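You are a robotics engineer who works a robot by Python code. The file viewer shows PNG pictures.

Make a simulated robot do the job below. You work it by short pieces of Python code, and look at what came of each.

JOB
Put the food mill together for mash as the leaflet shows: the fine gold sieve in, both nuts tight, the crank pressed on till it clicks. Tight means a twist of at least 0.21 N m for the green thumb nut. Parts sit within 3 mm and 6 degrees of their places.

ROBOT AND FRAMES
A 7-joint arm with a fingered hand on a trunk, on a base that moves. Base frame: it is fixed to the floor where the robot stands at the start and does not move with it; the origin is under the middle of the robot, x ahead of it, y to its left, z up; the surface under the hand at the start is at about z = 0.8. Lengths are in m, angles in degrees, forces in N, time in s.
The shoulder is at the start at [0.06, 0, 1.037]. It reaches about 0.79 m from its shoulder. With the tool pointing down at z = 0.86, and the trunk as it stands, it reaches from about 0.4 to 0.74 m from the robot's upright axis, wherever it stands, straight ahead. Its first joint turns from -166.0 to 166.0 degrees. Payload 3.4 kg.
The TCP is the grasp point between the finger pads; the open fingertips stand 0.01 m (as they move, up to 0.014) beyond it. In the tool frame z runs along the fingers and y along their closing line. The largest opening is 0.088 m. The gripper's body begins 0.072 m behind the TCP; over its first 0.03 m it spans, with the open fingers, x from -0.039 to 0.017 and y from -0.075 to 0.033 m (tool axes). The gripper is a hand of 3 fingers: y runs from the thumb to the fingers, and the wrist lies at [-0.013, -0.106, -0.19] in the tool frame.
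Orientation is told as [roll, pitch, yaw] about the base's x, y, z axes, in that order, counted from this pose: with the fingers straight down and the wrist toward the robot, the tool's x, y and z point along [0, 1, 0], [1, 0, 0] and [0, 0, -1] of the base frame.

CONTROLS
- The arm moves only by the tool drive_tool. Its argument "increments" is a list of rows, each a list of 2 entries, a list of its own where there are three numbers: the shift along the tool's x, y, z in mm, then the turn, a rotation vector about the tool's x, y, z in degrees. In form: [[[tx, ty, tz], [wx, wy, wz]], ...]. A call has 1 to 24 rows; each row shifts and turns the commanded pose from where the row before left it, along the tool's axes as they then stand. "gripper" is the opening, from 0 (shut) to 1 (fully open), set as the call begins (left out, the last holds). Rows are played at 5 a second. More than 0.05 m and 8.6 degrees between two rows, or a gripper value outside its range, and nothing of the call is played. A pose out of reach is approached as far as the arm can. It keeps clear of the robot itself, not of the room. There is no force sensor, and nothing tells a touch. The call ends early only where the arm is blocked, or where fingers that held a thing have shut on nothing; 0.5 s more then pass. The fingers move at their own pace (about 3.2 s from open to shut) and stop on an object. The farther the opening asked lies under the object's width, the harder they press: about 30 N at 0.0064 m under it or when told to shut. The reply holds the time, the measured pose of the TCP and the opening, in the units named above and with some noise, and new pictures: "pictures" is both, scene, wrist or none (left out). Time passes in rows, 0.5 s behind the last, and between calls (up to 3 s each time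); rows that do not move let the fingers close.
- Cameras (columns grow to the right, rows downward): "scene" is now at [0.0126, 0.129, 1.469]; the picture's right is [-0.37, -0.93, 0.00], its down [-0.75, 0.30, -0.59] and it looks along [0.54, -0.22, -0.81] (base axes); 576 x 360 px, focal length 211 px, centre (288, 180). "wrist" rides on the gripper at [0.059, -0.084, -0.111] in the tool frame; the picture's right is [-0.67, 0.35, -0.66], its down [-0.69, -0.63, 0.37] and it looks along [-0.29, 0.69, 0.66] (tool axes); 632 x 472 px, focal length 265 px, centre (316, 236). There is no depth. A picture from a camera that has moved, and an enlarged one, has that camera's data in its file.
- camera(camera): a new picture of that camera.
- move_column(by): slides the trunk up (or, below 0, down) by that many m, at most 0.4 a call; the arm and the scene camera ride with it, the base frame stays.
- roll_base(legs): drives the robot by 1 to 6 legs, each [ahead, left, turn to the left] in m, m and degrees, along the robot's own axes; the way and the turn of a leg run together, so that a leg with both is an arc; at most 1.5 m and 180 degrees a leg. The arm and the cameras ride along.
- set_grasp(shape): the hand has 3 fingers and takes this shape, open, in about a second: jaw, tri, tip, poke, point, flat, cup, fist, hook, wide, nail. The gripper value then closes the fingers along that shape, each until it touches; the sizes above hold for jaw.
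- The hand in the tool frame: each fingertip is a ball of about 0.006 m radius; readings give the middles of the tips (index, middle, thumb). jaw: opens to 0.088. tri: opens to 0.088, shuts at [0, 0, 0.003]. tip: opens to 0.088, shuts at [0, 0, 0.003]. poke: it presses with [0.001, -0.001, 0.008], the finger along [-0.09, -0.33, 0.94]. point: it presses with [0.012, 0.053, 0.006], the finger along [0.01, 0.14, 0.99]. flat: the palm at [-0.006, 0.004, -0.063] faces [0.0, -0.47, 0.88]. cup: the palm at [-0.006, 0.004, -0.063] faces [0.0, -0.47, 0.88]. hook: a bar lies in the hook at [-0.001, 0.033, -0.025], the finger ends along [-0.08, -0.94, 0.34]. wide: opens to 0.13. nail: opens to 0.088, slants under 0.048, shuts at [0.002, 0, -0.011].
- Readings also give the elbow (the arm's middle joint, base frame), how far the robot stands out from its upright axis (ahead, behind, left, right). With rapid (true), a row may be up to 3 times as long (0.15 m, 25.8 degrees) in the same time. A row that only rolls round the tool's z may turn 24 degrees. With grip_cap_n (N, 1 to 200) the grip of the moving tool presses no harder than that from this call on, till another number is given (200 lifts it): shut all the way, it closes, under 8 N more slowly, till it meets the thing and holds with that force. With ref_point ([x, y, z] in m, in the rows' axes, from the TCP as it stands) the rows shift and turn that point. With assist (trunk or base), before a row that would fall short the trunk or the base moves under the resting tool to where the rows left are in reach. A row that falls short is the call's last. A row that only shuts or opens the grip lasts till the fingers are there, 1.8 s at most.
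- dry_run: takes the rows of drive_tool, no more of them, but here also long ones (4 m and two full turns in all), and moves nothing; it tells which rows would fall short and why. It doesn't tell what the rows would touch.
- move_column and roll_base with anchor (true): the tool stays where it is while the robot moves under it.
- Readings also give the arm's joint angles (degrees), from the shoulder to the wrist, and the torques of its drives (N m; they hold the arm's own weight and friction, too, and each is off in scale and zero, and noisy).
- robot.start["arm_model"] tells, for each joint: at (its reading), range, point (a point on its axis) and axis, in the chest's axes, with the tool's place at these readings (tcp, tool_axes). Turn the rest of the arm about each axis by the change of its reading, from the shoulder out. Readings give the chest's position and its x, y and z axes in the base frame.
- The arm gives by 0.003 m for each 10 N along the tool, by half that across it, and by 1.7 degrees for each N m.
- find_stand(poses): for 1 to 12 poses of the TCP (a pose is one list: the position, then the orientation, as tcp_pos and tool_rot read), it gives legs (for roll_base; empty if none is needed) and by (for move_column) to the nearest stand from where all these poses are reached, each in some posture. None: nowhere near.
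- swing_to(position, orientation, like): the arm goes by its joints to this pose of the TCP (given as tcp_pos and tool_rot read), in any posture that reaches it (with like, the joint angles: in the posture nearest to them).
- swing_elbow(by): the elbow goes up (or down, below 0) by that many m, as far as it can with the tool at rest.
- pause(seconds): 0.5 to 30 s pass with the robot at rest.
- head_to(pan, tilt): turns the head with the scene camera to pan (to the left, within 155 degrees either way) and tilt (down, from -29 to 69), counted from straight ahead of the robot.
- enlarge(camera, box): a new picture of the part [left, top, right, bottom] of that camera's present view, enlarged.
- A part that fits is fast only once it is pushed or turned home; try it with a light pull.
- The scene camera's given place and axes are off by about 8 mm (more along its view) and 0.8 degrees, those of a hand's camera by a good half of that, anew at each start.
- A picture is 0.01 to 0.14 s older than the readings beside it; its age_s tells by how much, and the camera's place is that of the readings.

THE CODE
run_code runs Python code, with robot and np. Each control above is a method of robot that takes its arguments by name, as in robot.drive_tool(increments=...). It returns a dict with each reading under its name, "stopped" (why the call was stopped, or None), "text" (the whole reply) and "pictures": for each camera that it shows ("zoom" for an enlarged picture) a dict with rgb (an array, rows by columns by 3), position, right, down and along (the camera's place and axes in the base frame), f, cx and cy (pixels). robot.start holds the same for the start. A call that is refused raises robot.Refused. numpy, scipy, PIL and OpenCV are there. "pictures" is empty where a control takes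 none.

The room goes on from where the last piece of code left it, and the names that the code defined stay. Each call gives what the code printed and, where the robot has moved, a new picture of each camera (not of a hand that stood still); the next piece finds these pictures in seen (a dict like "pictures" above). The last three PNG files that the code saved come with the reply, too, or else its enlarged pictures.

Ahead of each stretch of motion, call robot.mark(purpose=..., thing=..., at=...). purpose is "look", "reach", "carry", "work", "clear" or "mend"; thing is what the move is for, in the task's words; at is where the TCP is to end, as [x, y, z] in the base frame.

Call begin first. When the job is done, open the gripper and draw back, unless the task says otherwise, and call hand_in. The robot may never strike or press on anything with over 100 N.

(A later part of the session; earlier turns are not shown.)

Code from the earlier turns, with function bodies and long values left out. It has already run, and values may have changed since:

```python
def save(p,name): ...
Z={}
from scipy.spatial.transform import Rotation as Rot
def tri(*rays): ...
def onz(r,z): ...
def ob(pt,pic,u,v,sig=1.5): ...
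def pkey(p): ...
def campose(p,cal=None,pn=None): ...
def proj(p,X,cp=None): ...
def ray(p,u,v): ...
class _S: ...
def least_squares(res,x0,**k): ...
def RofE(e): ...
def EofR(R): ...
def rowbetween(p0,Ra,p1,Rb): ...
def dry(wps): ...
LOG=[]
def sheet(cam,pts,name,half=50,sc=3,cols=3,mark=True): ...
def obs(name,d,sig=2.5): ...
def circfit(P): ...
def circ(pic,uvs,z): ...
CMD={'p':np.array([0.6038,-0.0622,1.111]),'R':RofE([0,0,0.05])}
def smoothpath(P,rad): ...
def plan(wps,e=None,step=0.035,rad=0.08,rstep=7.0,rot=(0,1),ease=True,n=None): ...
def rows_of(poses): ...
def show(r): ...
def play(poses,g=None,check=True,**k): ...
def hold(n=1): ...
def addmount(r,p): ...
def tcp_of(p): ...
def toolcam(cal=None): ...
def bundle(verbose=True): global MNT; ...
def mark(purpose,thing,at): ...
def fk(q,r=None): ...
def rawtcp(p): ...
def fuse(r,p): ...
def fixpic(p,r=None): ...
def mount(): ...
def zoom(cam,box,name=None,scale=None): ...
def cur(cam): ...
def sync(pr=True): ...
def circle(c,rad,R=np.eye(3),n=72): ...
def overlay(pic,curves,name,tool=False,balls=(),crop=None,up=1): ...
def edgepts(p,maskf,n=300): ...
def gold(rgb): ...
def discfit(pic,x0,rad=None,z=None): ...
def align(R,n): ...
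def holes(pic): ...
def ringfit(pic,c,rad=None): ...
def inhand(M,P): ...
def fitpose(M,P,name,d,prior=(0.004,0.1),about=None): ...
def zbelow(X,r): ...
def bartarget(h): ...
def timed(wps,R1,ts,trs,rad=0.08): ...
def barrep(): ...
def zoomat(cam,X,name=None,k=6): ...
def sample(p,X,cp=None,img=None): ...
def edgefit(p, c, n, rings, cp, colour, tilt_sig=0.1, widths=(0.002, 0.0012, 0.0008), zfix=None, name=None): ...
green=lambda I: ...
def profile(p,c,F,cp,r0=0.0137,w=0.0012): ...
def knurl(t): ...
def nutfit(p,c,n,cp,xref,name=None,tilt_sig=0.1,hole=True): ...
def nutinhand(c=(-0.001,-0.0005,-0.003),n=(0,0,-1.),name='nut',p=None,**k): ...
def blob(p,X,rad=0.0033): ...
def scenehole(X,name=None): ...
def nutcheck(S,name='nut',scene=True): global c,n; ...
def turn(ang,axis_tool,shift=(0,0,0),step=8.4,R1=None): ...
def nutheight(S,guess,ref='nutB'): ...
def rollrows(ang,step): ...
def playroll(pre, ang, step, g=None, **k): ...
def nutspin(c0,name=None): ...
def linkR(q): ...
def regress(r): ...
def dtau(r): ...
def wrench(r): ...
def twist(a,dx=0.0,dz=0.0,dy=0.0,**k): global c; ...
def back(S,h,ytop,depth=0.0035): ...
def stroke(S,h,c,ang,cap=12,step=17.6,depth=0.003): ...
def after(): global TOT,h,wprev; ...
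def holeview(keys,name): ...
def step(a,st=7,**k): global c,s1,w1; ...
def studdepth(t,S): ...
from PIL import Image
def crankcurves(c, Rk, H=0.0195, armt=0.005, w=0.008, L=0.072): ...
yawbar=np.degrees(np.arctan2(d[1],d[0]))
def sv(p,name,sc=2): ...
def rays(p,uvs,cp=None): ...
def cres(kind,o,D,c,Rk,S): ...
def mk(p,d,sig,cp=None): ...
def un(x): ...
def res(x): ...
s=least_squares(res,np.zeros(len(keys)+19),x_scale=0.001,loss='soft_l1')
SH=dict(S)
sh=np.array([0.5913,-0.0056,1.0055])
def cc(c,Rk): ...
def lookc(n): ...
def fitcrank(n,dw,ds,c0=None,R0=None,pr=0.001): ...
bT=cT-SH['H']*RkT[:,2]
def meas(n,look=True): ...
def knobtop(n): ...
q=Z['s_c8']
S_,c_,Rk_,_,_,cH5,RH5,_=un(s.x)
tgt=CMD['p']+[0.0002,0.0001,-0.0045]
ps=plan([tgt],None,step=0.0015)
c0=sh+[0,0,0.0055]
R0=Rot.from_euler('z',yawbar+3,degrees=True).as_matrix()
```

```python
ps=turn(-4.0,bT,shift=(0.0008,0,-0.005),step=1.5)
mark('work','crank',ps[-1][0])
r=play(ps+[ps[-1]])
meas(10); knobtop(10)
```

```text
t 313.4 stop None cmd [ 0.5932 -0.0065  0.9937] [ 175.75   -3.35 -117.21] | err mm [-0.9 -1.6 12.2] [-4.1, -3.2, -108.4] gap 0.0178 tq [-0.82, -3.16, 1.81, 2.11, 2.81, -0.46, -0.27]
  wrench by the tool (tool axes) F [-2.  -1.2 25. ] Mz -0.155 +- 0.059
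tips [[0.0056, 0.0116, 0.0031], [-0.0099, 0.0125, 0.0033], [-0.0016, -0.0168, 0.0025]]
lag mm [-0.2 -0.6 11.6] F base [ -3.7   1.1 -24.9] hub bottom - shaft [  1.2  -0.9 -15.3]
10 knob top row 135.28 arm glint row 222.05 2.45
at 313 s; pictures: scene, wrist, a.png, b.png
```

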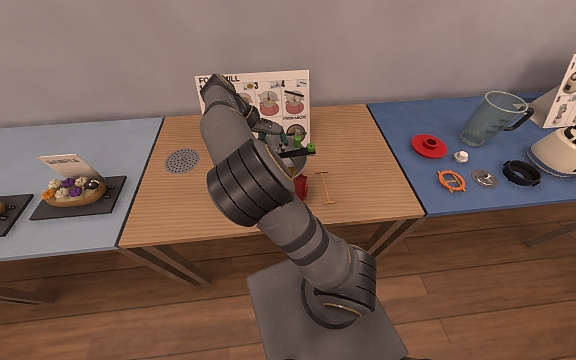

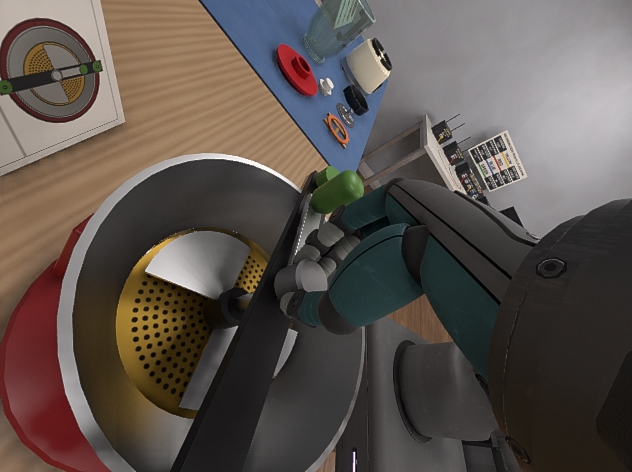

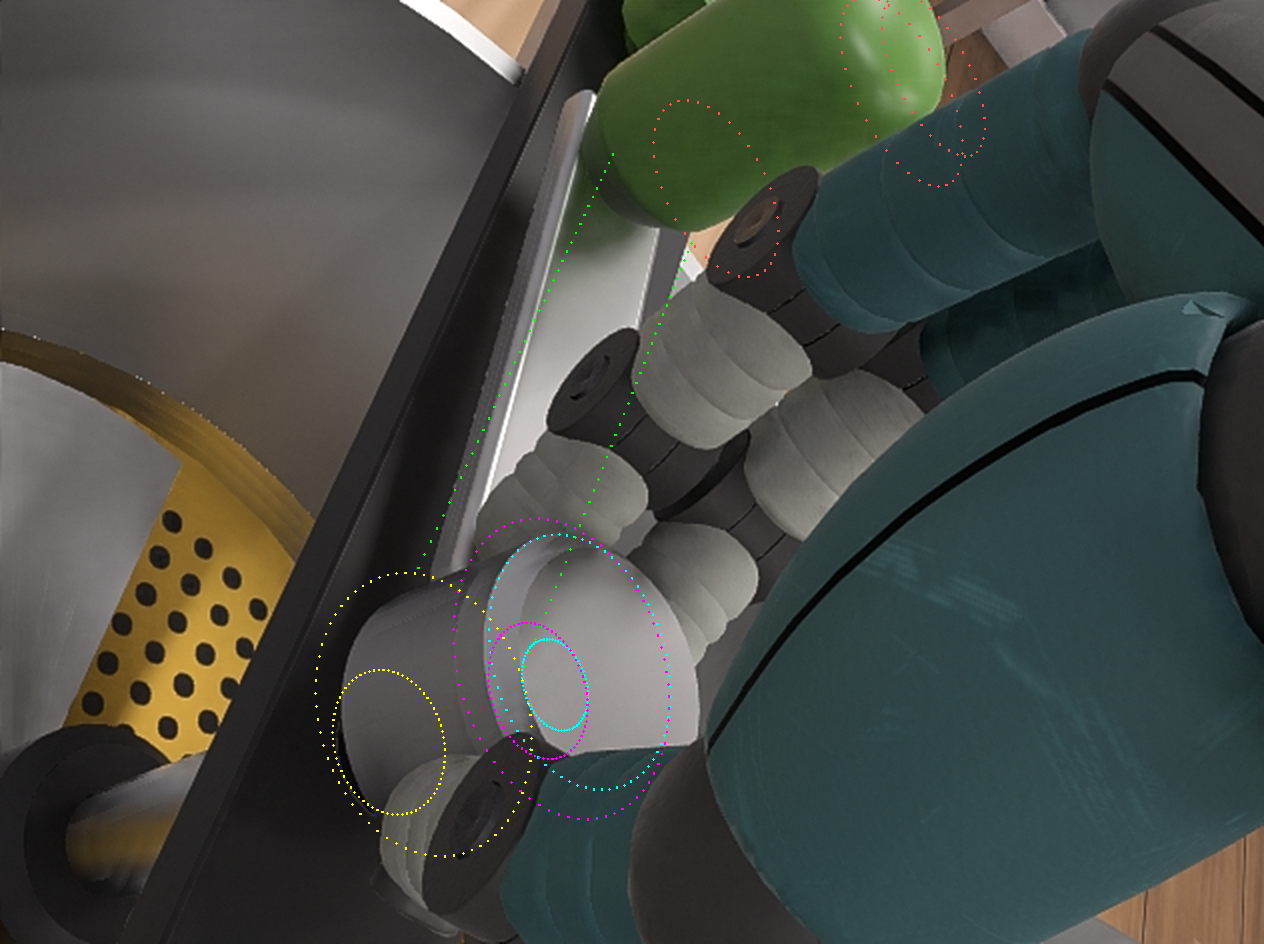

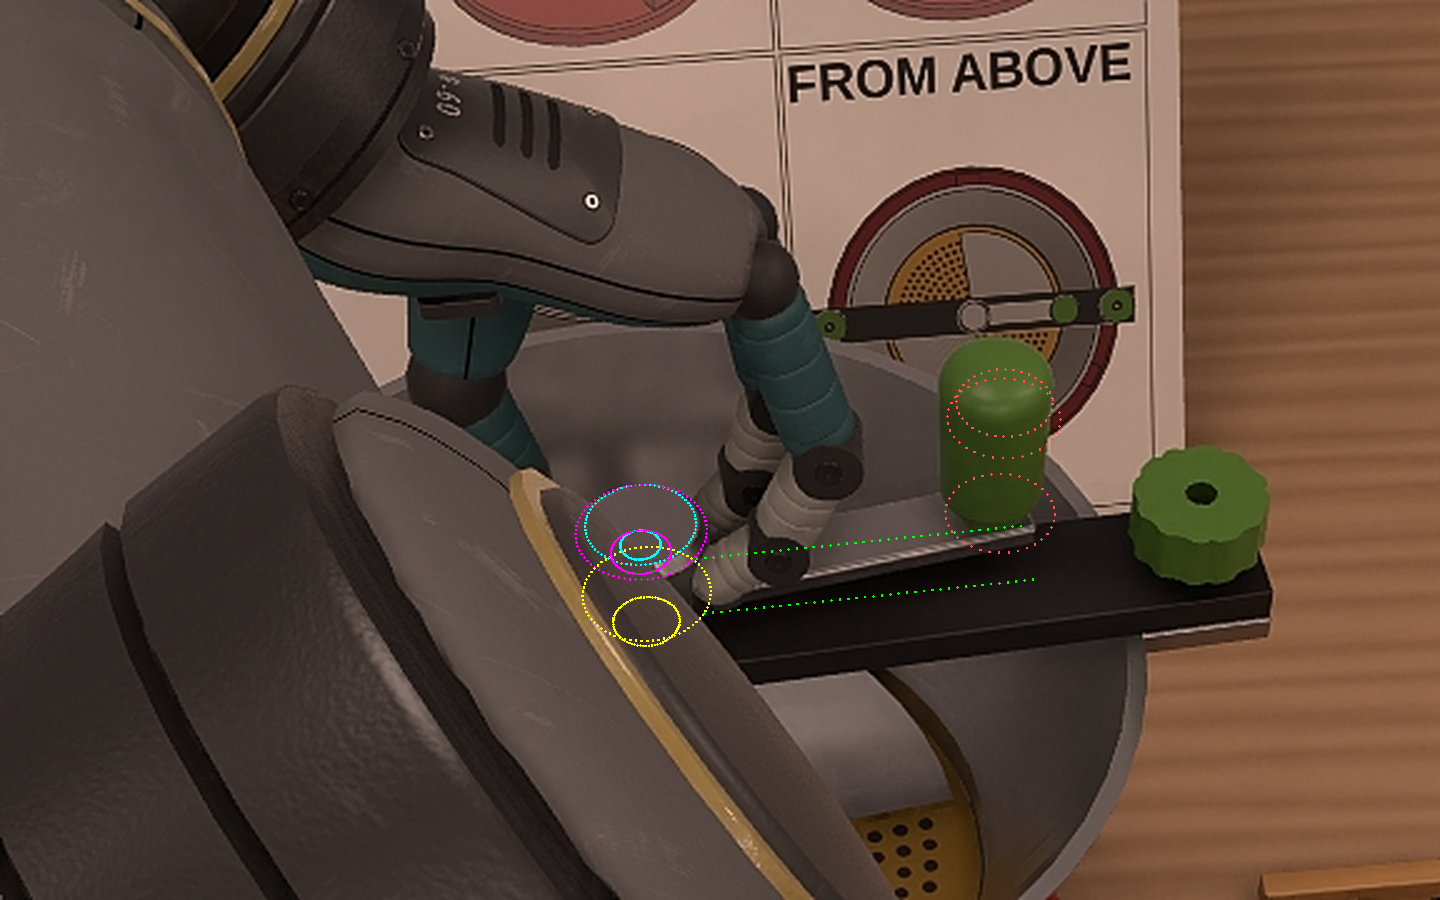

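```python
def bladepics(n):
    p=zoom('wrist',[120,220,330,377]); Z['w_b%d'%n]=p; p['sc']=2
    q=zoomat('scene',[0.59,-0.04,0.95],'s_b%d'%n); q['sc']=2.5
bladepics(10)
tgt=CMD['p']+[-0.0003,-0.0002,0.0116+0.0045]
mark('work','crank',tgt)
r=play(plan([tgt],None,step=0.004))
meas(11); knobtop(11); bladepics(11)
def pair(a,b,name,sc,crop=None):
    ims=[Image.fromarray(Z[k]['rgb'].astype(np.uint8)) for k in (a,b)]
    if crop: ims=[i.crop(crop) for i in ims]
    ims=[i.resize((int(i.width*sc),int(i.height*sc)),Image.BICUBIC) for i in ims]
    o=Image.new('RGB',(ims[0].width*2,ims[0].height)); o.paste(ims[0],(0,0)); o.paste(ims[1],(ims[0].width,0)); o.save(name+'.png')
pair('s_b10','s_b11','b',2.5,(200,20,480,330)); pair('w_b10','w_b11','c',1.2)
```

```text
t 315.2 stop None cmd [ 0.5929 -0.0067  1.0098] [ 175.75   -3.35 -117.21] | err mm [-1.5  0.7 -0.2] [-4.8, -2.7, -108.4] gap 0.0171 tq [-0.06, -8.93, -2.86, -4.86, -0.54, 0.63, -0.04]
  wrench by the tool (tool axes) F [-3.   0.5 -3.1] Mz -0.155 +- 0.059
tips [[0.0048, 0.013, 0.003], [-0.0094, 0.0138, 0.0027], [-0.0006, -0.0167, 0.002]]
lag mm [-0.6  1.6 -0.1] F base [-2.7  0.5  3.4] hub bottom - shaft [  0.5   1.2 -10.9]
11 knob top row 135.85 arm glint row 222.67 2.1
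at 315 s; pictures: scene, wrist, a.png, b.png, c.png
```

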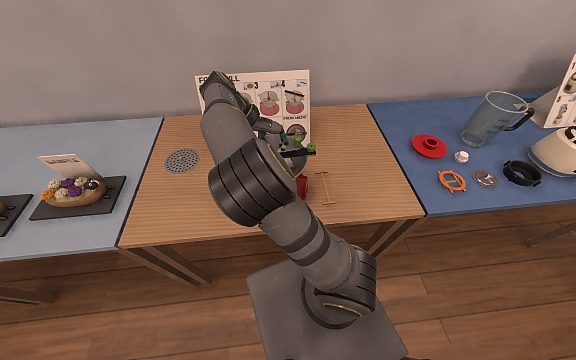

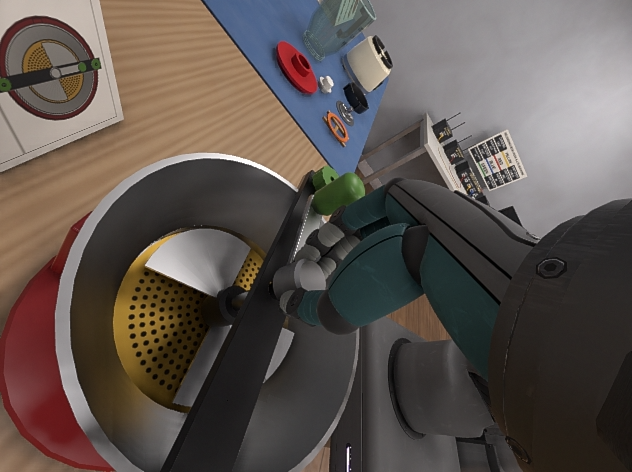

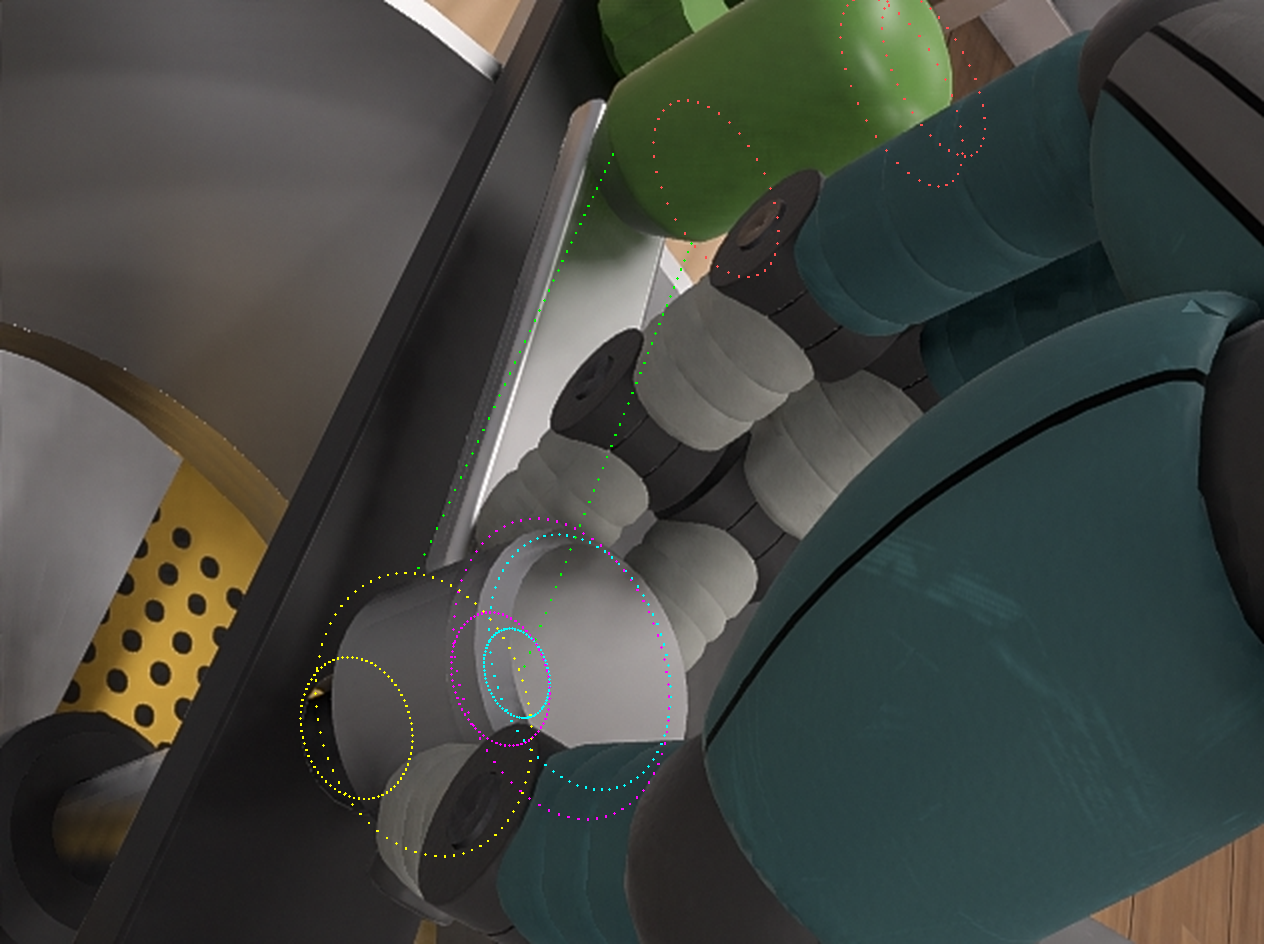

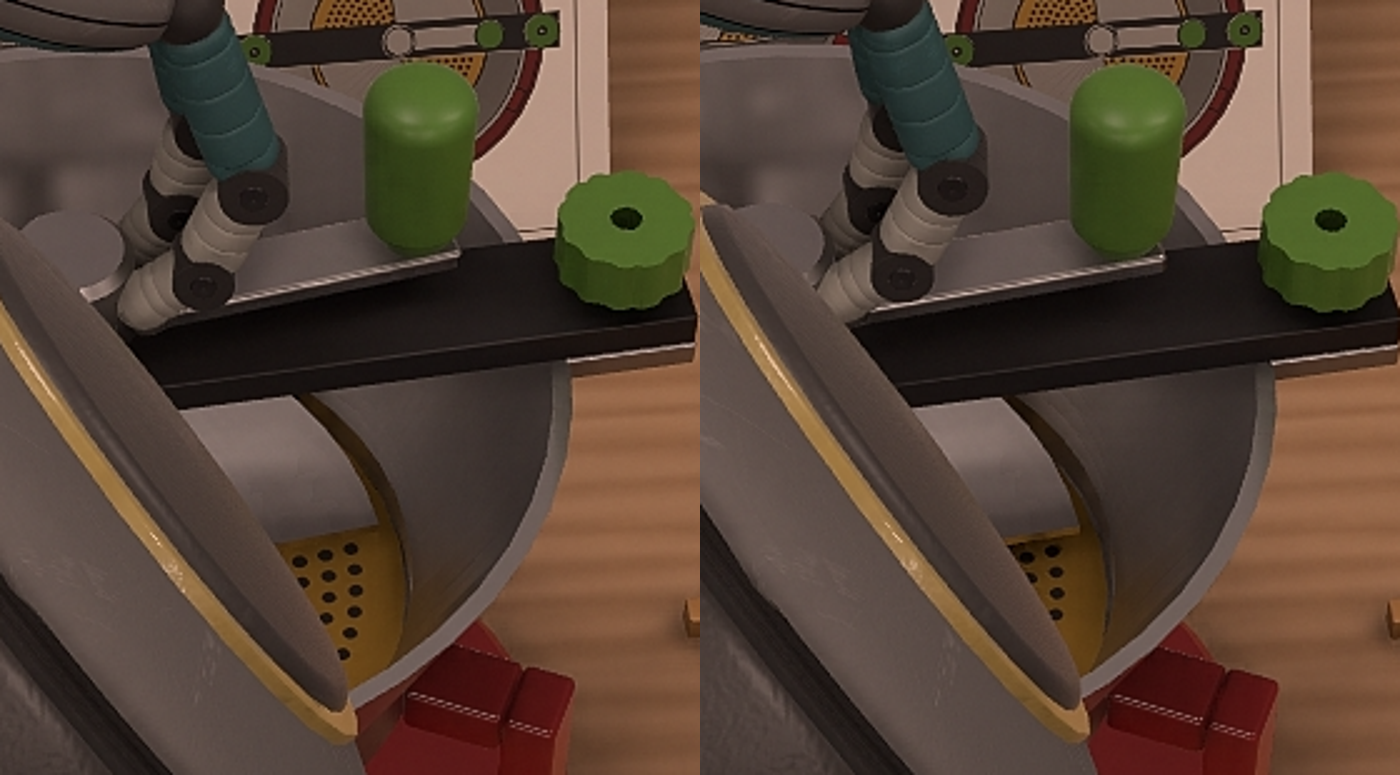

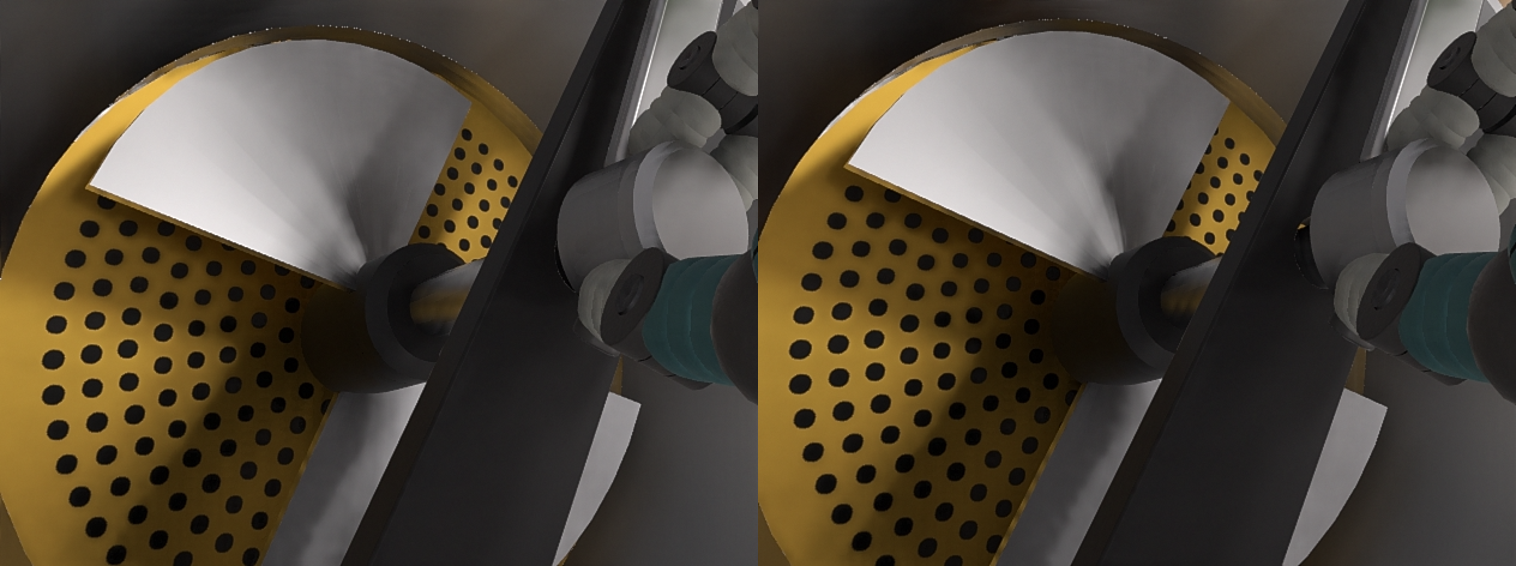

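```python
import cv2
def rect(p,z,c,half=0.07,n=1120):
    g=np.linspace(-half,half,n); X,Y=np.meshgrid(g,g); P=np.stack([c[0]-Y,c[1]-X,0*X+z],-1)
    uv=proj(p,P.reshape(-1,3))/p['sc']-0.5
    return cv2.remap(p['rgb'].astype(np.uint8),uv[:,0].reshape(n,n).astype(np.float32),uv[:,1].reshape(n,n).astype(np.float32),cv2.INTER_CUBIC)
zs=0.9075
A=rect(Z['w_b10'],zs,sh); B=rect(Z['w_b11'],zs,sh)
def gold(I): return (I[...,0].astype(float)-I[...,2])
m=np.zeros(A.shape[:2],np.uint8); m[120:330,230:450]=1
W=np.eye(2,3,dtype=np.float32); cc_,W=cv2.findTransformECC(cv2.GaussianBlur(gold(A).astype(np.float32),(0,0),3),cv2.GaussianBlur(gold(B).astype(np.float32),(0,0),3),W,cv2.MOTION_TRANSLATION,(3,200,1e-6),m,5)
print(cc_,W[:,2]/8,'mm')
B2=cv2.warpAffine(B,W,B.shape[:2],flags=cv2.INTER_CUBIC|cv2.WARP_INVERSE_MAP)
gm=lambda I:(255*(I/255.)**0.55).astype(np.uint8)
Image.fromarray(gm(A)).save('a.png'); Image.fromarray(gm(B2)).save('b.png')
Image.fromarray(np.dstack([gm(A)[...,1],gm(B2)[...,1],gm(B2)[...,1]])).save('c.png')
o=campose(Z['w_b11'])[0]; print('cam',o,'shift per mm rise at the hub (px right, px down)',-(sh[1]-o[1])/(o[2]-zs)*8,-(sh[0]-o[0])/(o[2]-zs)*8)
c11,R11=fitcrank(11,{'top':[(509,635),(575,541),(687,700),(662,605)],'cham':[(474,632),(548,529),(493,725)],'bot':[(332,705),(358,617),(347,778)],'armL':[(570,125),(427,570),(497,350)],'knob':[(952,70),(930,8),(745,3),(670,50),(617,85)]},None,c0+[0,0,.003],R0,0.002)
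```

```text
0.9800325040601338 [-0.7221 -0.3642] mm
cam [0.6849 0.0634 1.1154] shift per mm rise at the hub (px right, px down) 2.655684139135747 3.6010851922989358
cost 2.6 shift [-0.69  1.83  1.62] rot [0.25 1.01 0.22] +- [0.54 0.4  0.28] scene off [0. 0. 0.]
top [ 0.5906 -0.0038  1.0156] bottom-shaft mm [-0.55  2.16 -9.63] up [-0.007  -0.0168  0.9998] yaw -98.4
at 315 s; pictures: a.png, b.png, c.png
```

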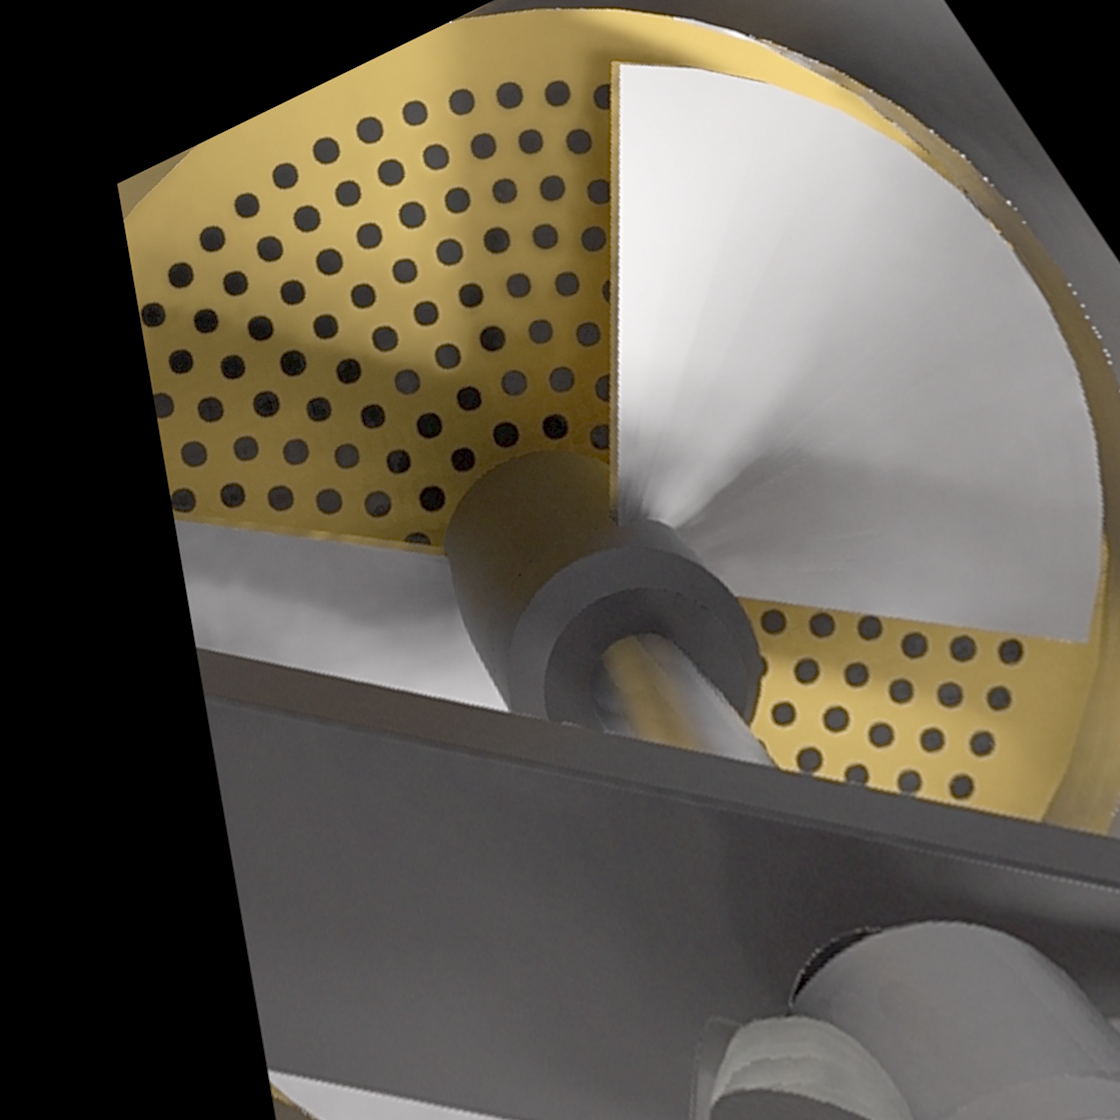

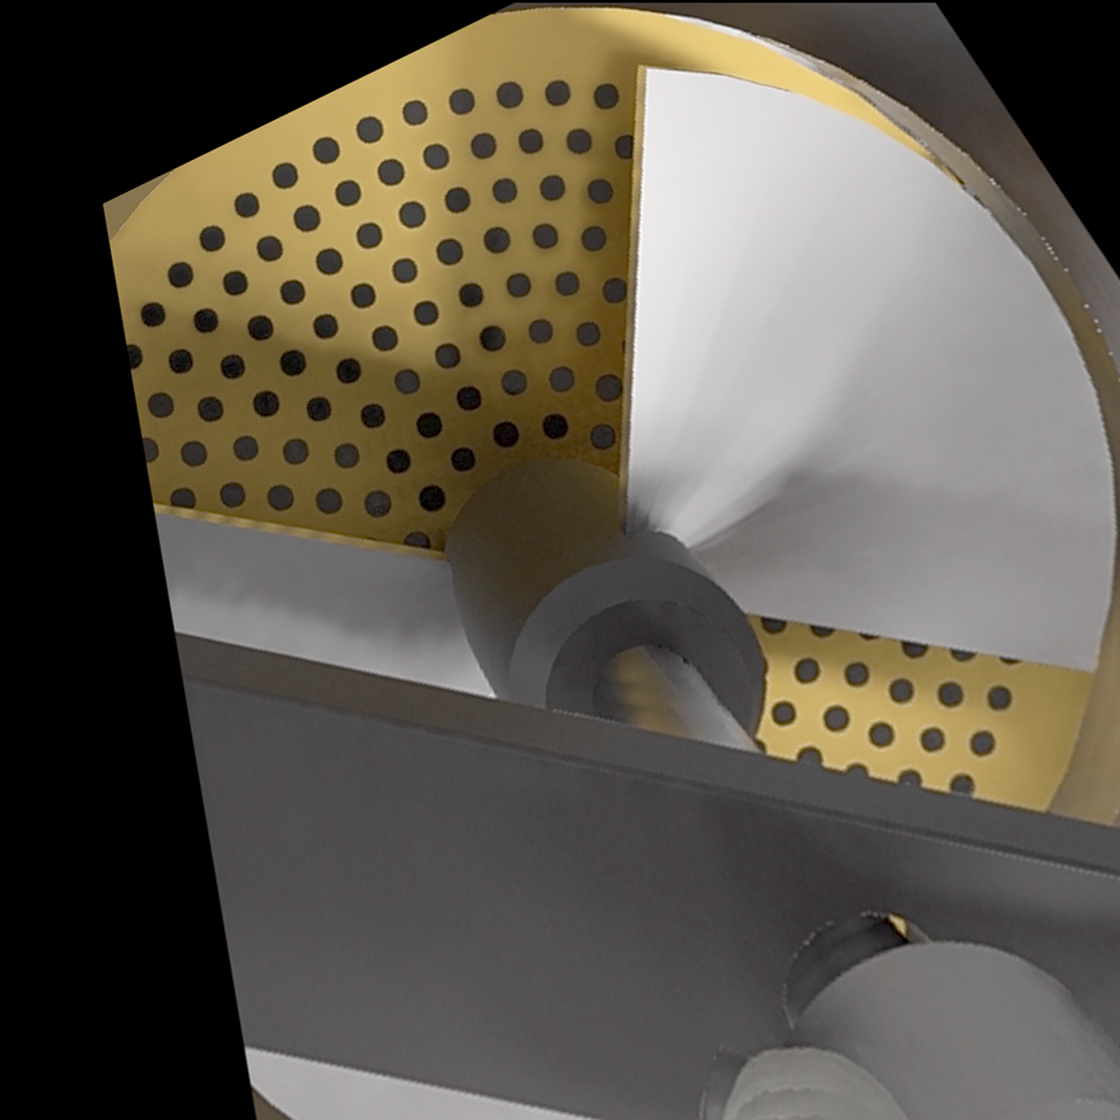

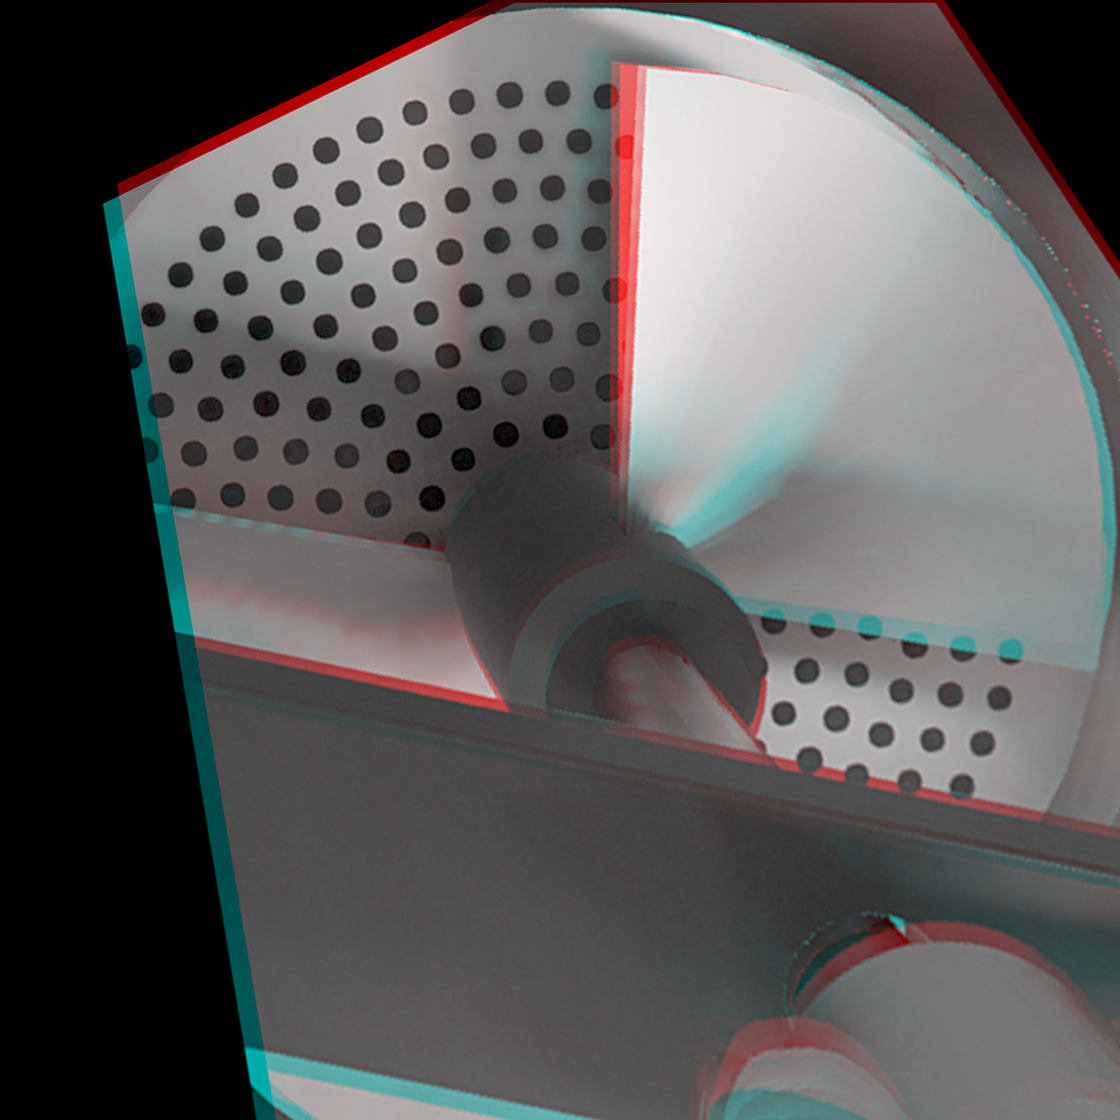

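```python
ps=turn(-3.0,bT,shift=(0.001,-0.0008,-0.0055),step=1.5)
mark('work','crank',ps[-1][0])
r=play(ps)
meas(12); knobtop(12); bladepics(12)
pair('s_b10','s_b12','b',2.5,(200,20,480,330))
B=rect(Z['w_b12'],zs,sh); W=np.eye(2,3,dtype=np.float32); cc_,W=cv2.findTransformECC(cv2.GaussianBlur(gold(A).astype(np.float32),(0,0),3),cv2.GaussianBlur(gold(B).astype(np.float32),(0,0),3),W,cv2.MOTION_TRANSLATION,(3,200,1e-6),m,5)
print(cc_,W[:,2]/8); B2=cv2.warpAffine(B,W,B.shape[:2],flags=cv2.INTER_CUBIC|cv2.WARP_INVERSE_MAP)
Image.fromarray(np.dstack([gm(A)[...,1],gm(B2)[...,1],gm(B2)[...,1]])).save('c.png')
```

```text
t 316.2 stop None cmd [ 0.5938 -0.0076  1.0043] [ 175.75   -3.35 -120.21] | err mm [-1.9  1.   2. ] [-5.1, -2.9, -111.5] gap 0.0171 tq [0.5, -7.41, -1.94, -3.71, 0.08, 0.23, -0.06]
  wrench by the tool (tool axes) F [-1.6  0.2  2.9] Mz -0.146 +- 0.059
tips [[0.0048, 0.013, 0.003], [-0.0094, 0.0138, 0.0027], [-0.0006, -0.0167, 0.002]]
lag mm [-1.1  1.6  2. ] F base [-1.9  0.4 -2.7] hub bottom - shaft [  0.8   0.4 -14.3]
12 knob top row 142.48 arm glint row 228.35 1.76
0.9928678463341287 [-0.4158  0.4295]
at 316 s; pictures: scene, wrist, a.png, b.png, c.png
```

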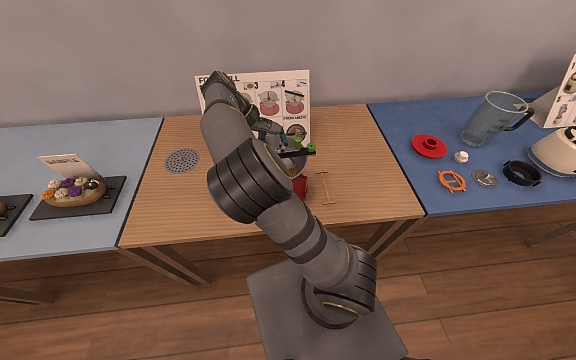

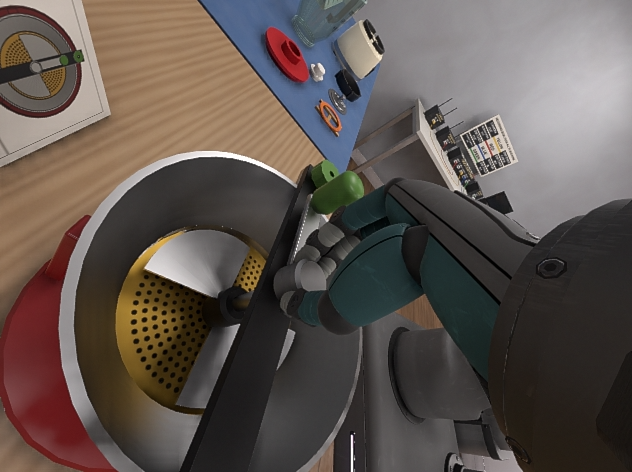

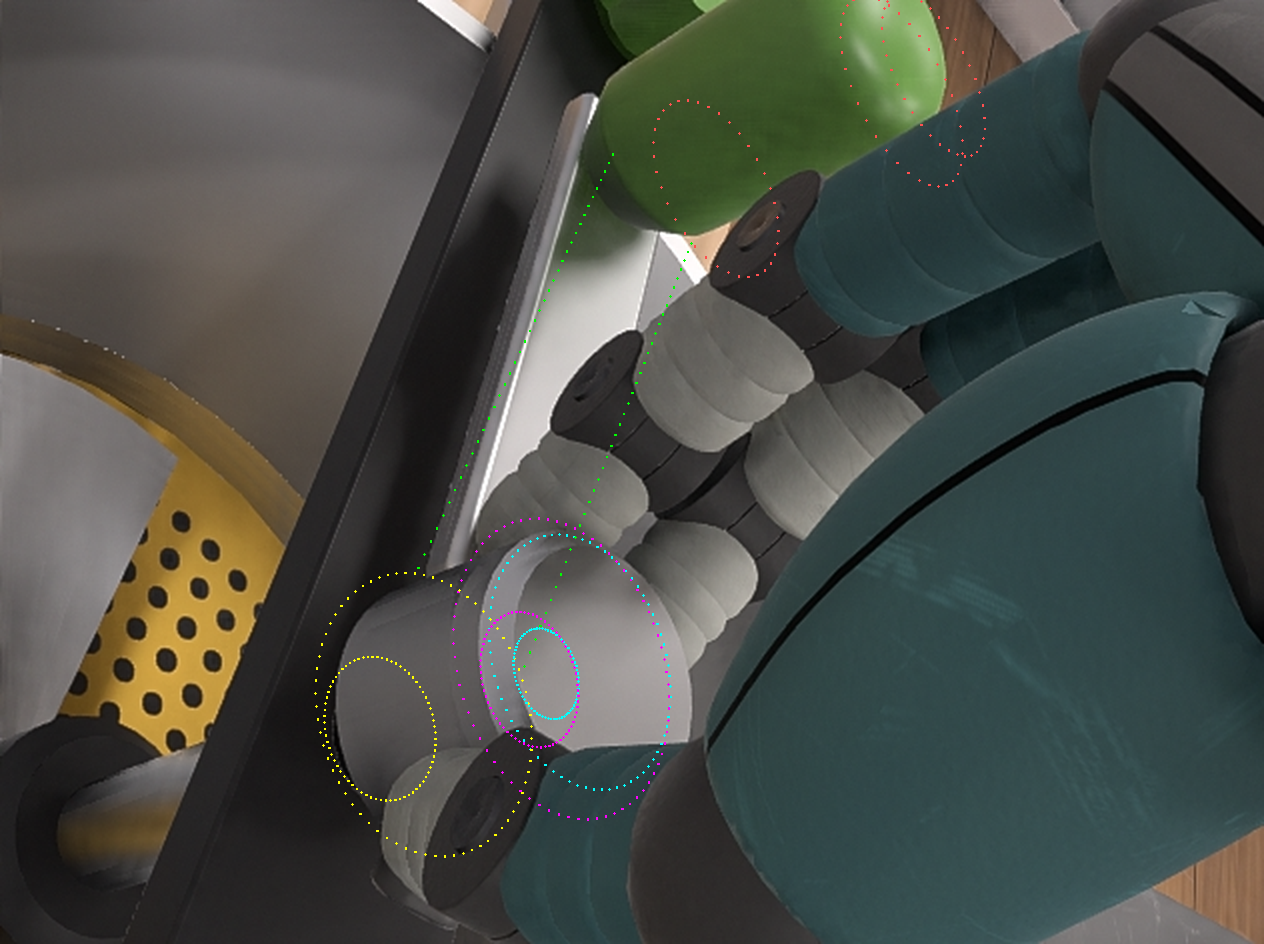

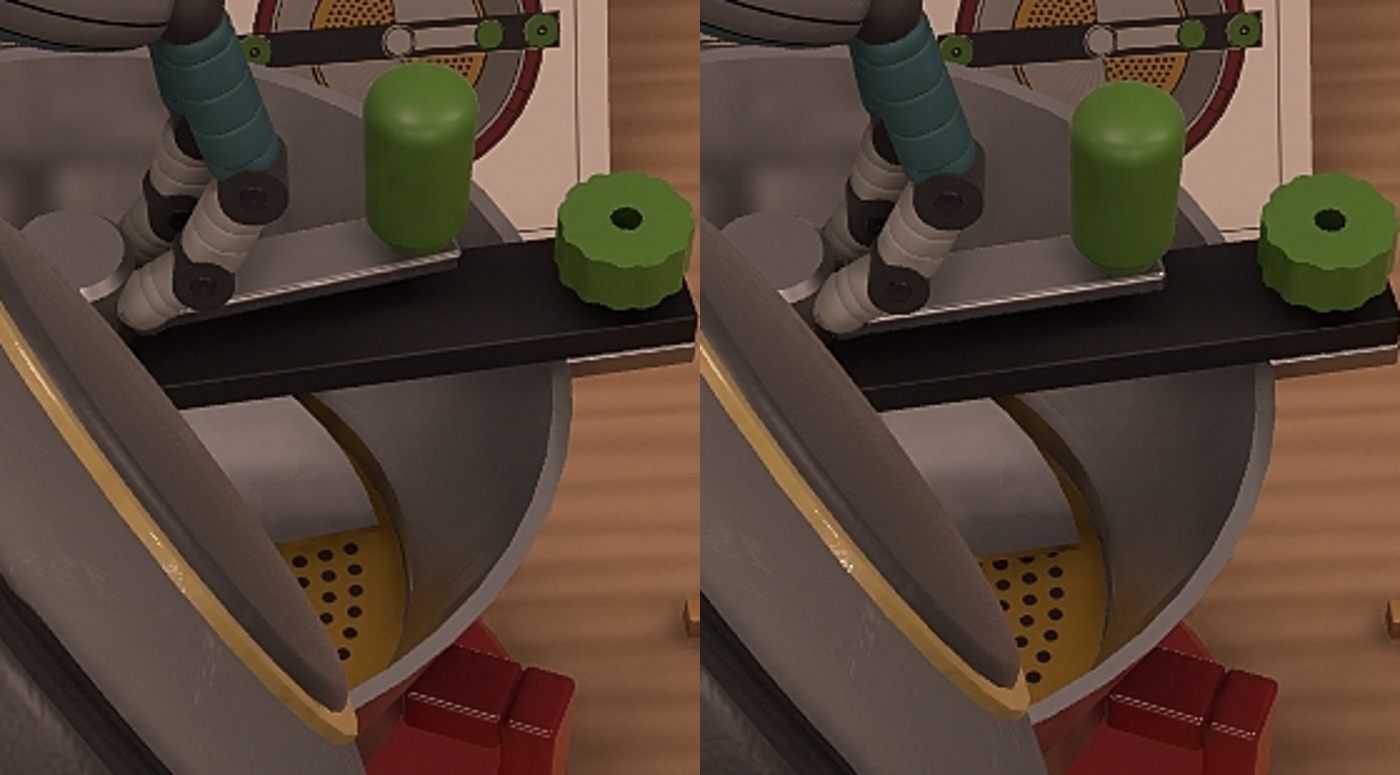

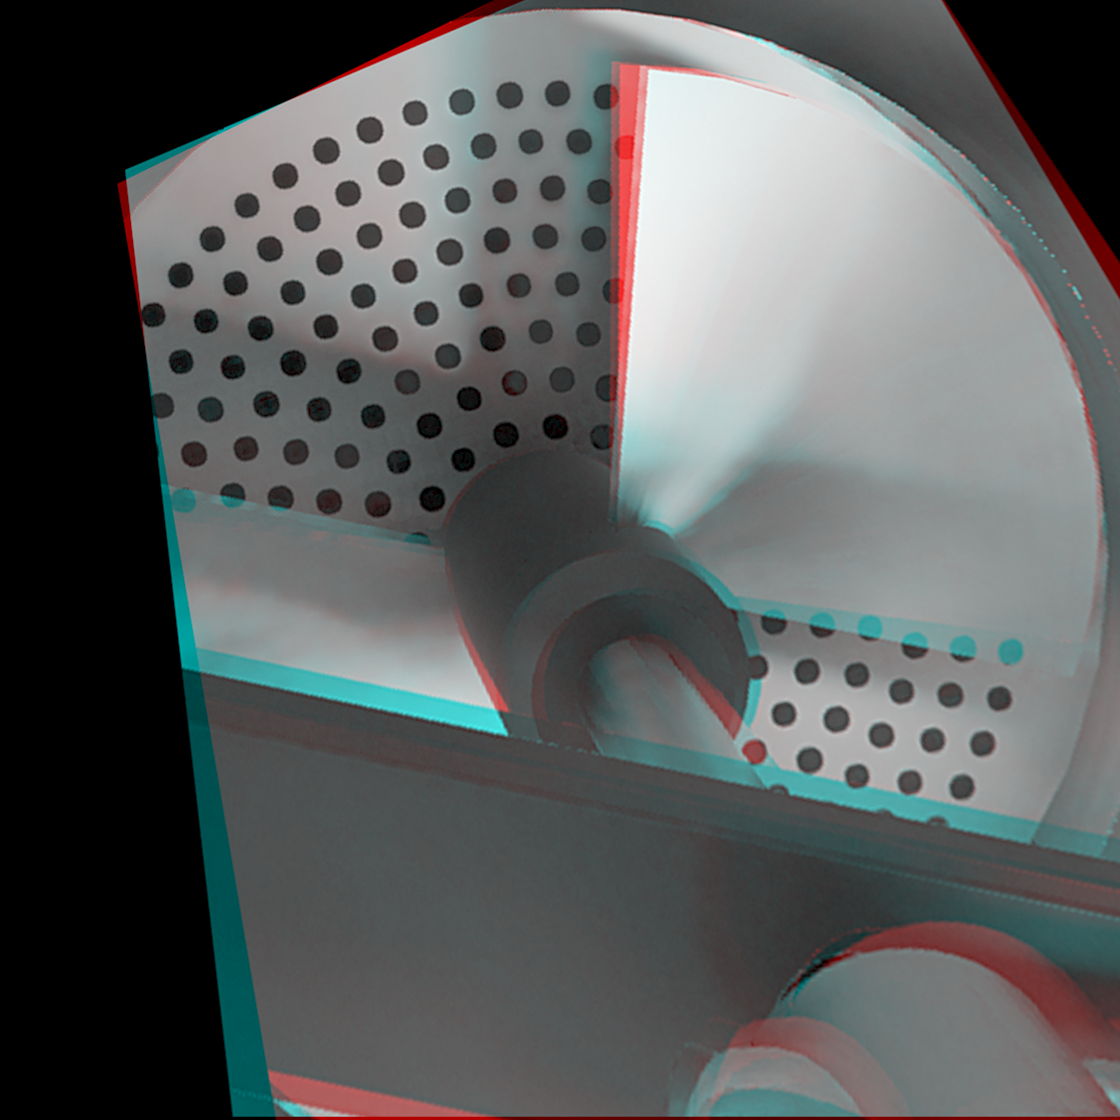

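```python
mark('clear','crank',CMD['p']+[0,0,0.13])
r=play(hold(4),g=0.5)
meas(13); knobtop(13); bladepics(13)
pair('s_b12','s_b13','b',2.5,(200,20,480,330)); sv(Z['w_c13'],'a'); sv(Z['s_c13'],'c',2.5)
```

```text
t 318.3 stop None cmd [ 0.5938 -0.0076  1.0043] [ 175.75   -3.35 -120.21] | err mm [-2.1  0.6  1.8] [-5.1, -3.0, -111.5] gap 0.0446 tq [-0.36, -7.64, -1.96, -4.06, 0.13, 0.02, -0.03]
  wrench by the tool (tool axes) F [-1.1 -0.7  2.3] Mz -0.153 +- 0.059
tips [[0.0053, 0.0286, 0.0033], [-0.0096, 0.0282, 0.0032], [0.0002, -0.0289, 0.0017]]
lag mm [-1.3  1.2  1.9] F base [-1.   1.1 -2.3] hub bottom - shaft [  0.6   0.1 -14.4]
13 knob top row 142.61 arm glint row 225.21 8.17
at 318 s; pictures: scene, wrist, b.png, a.png, c.png
```

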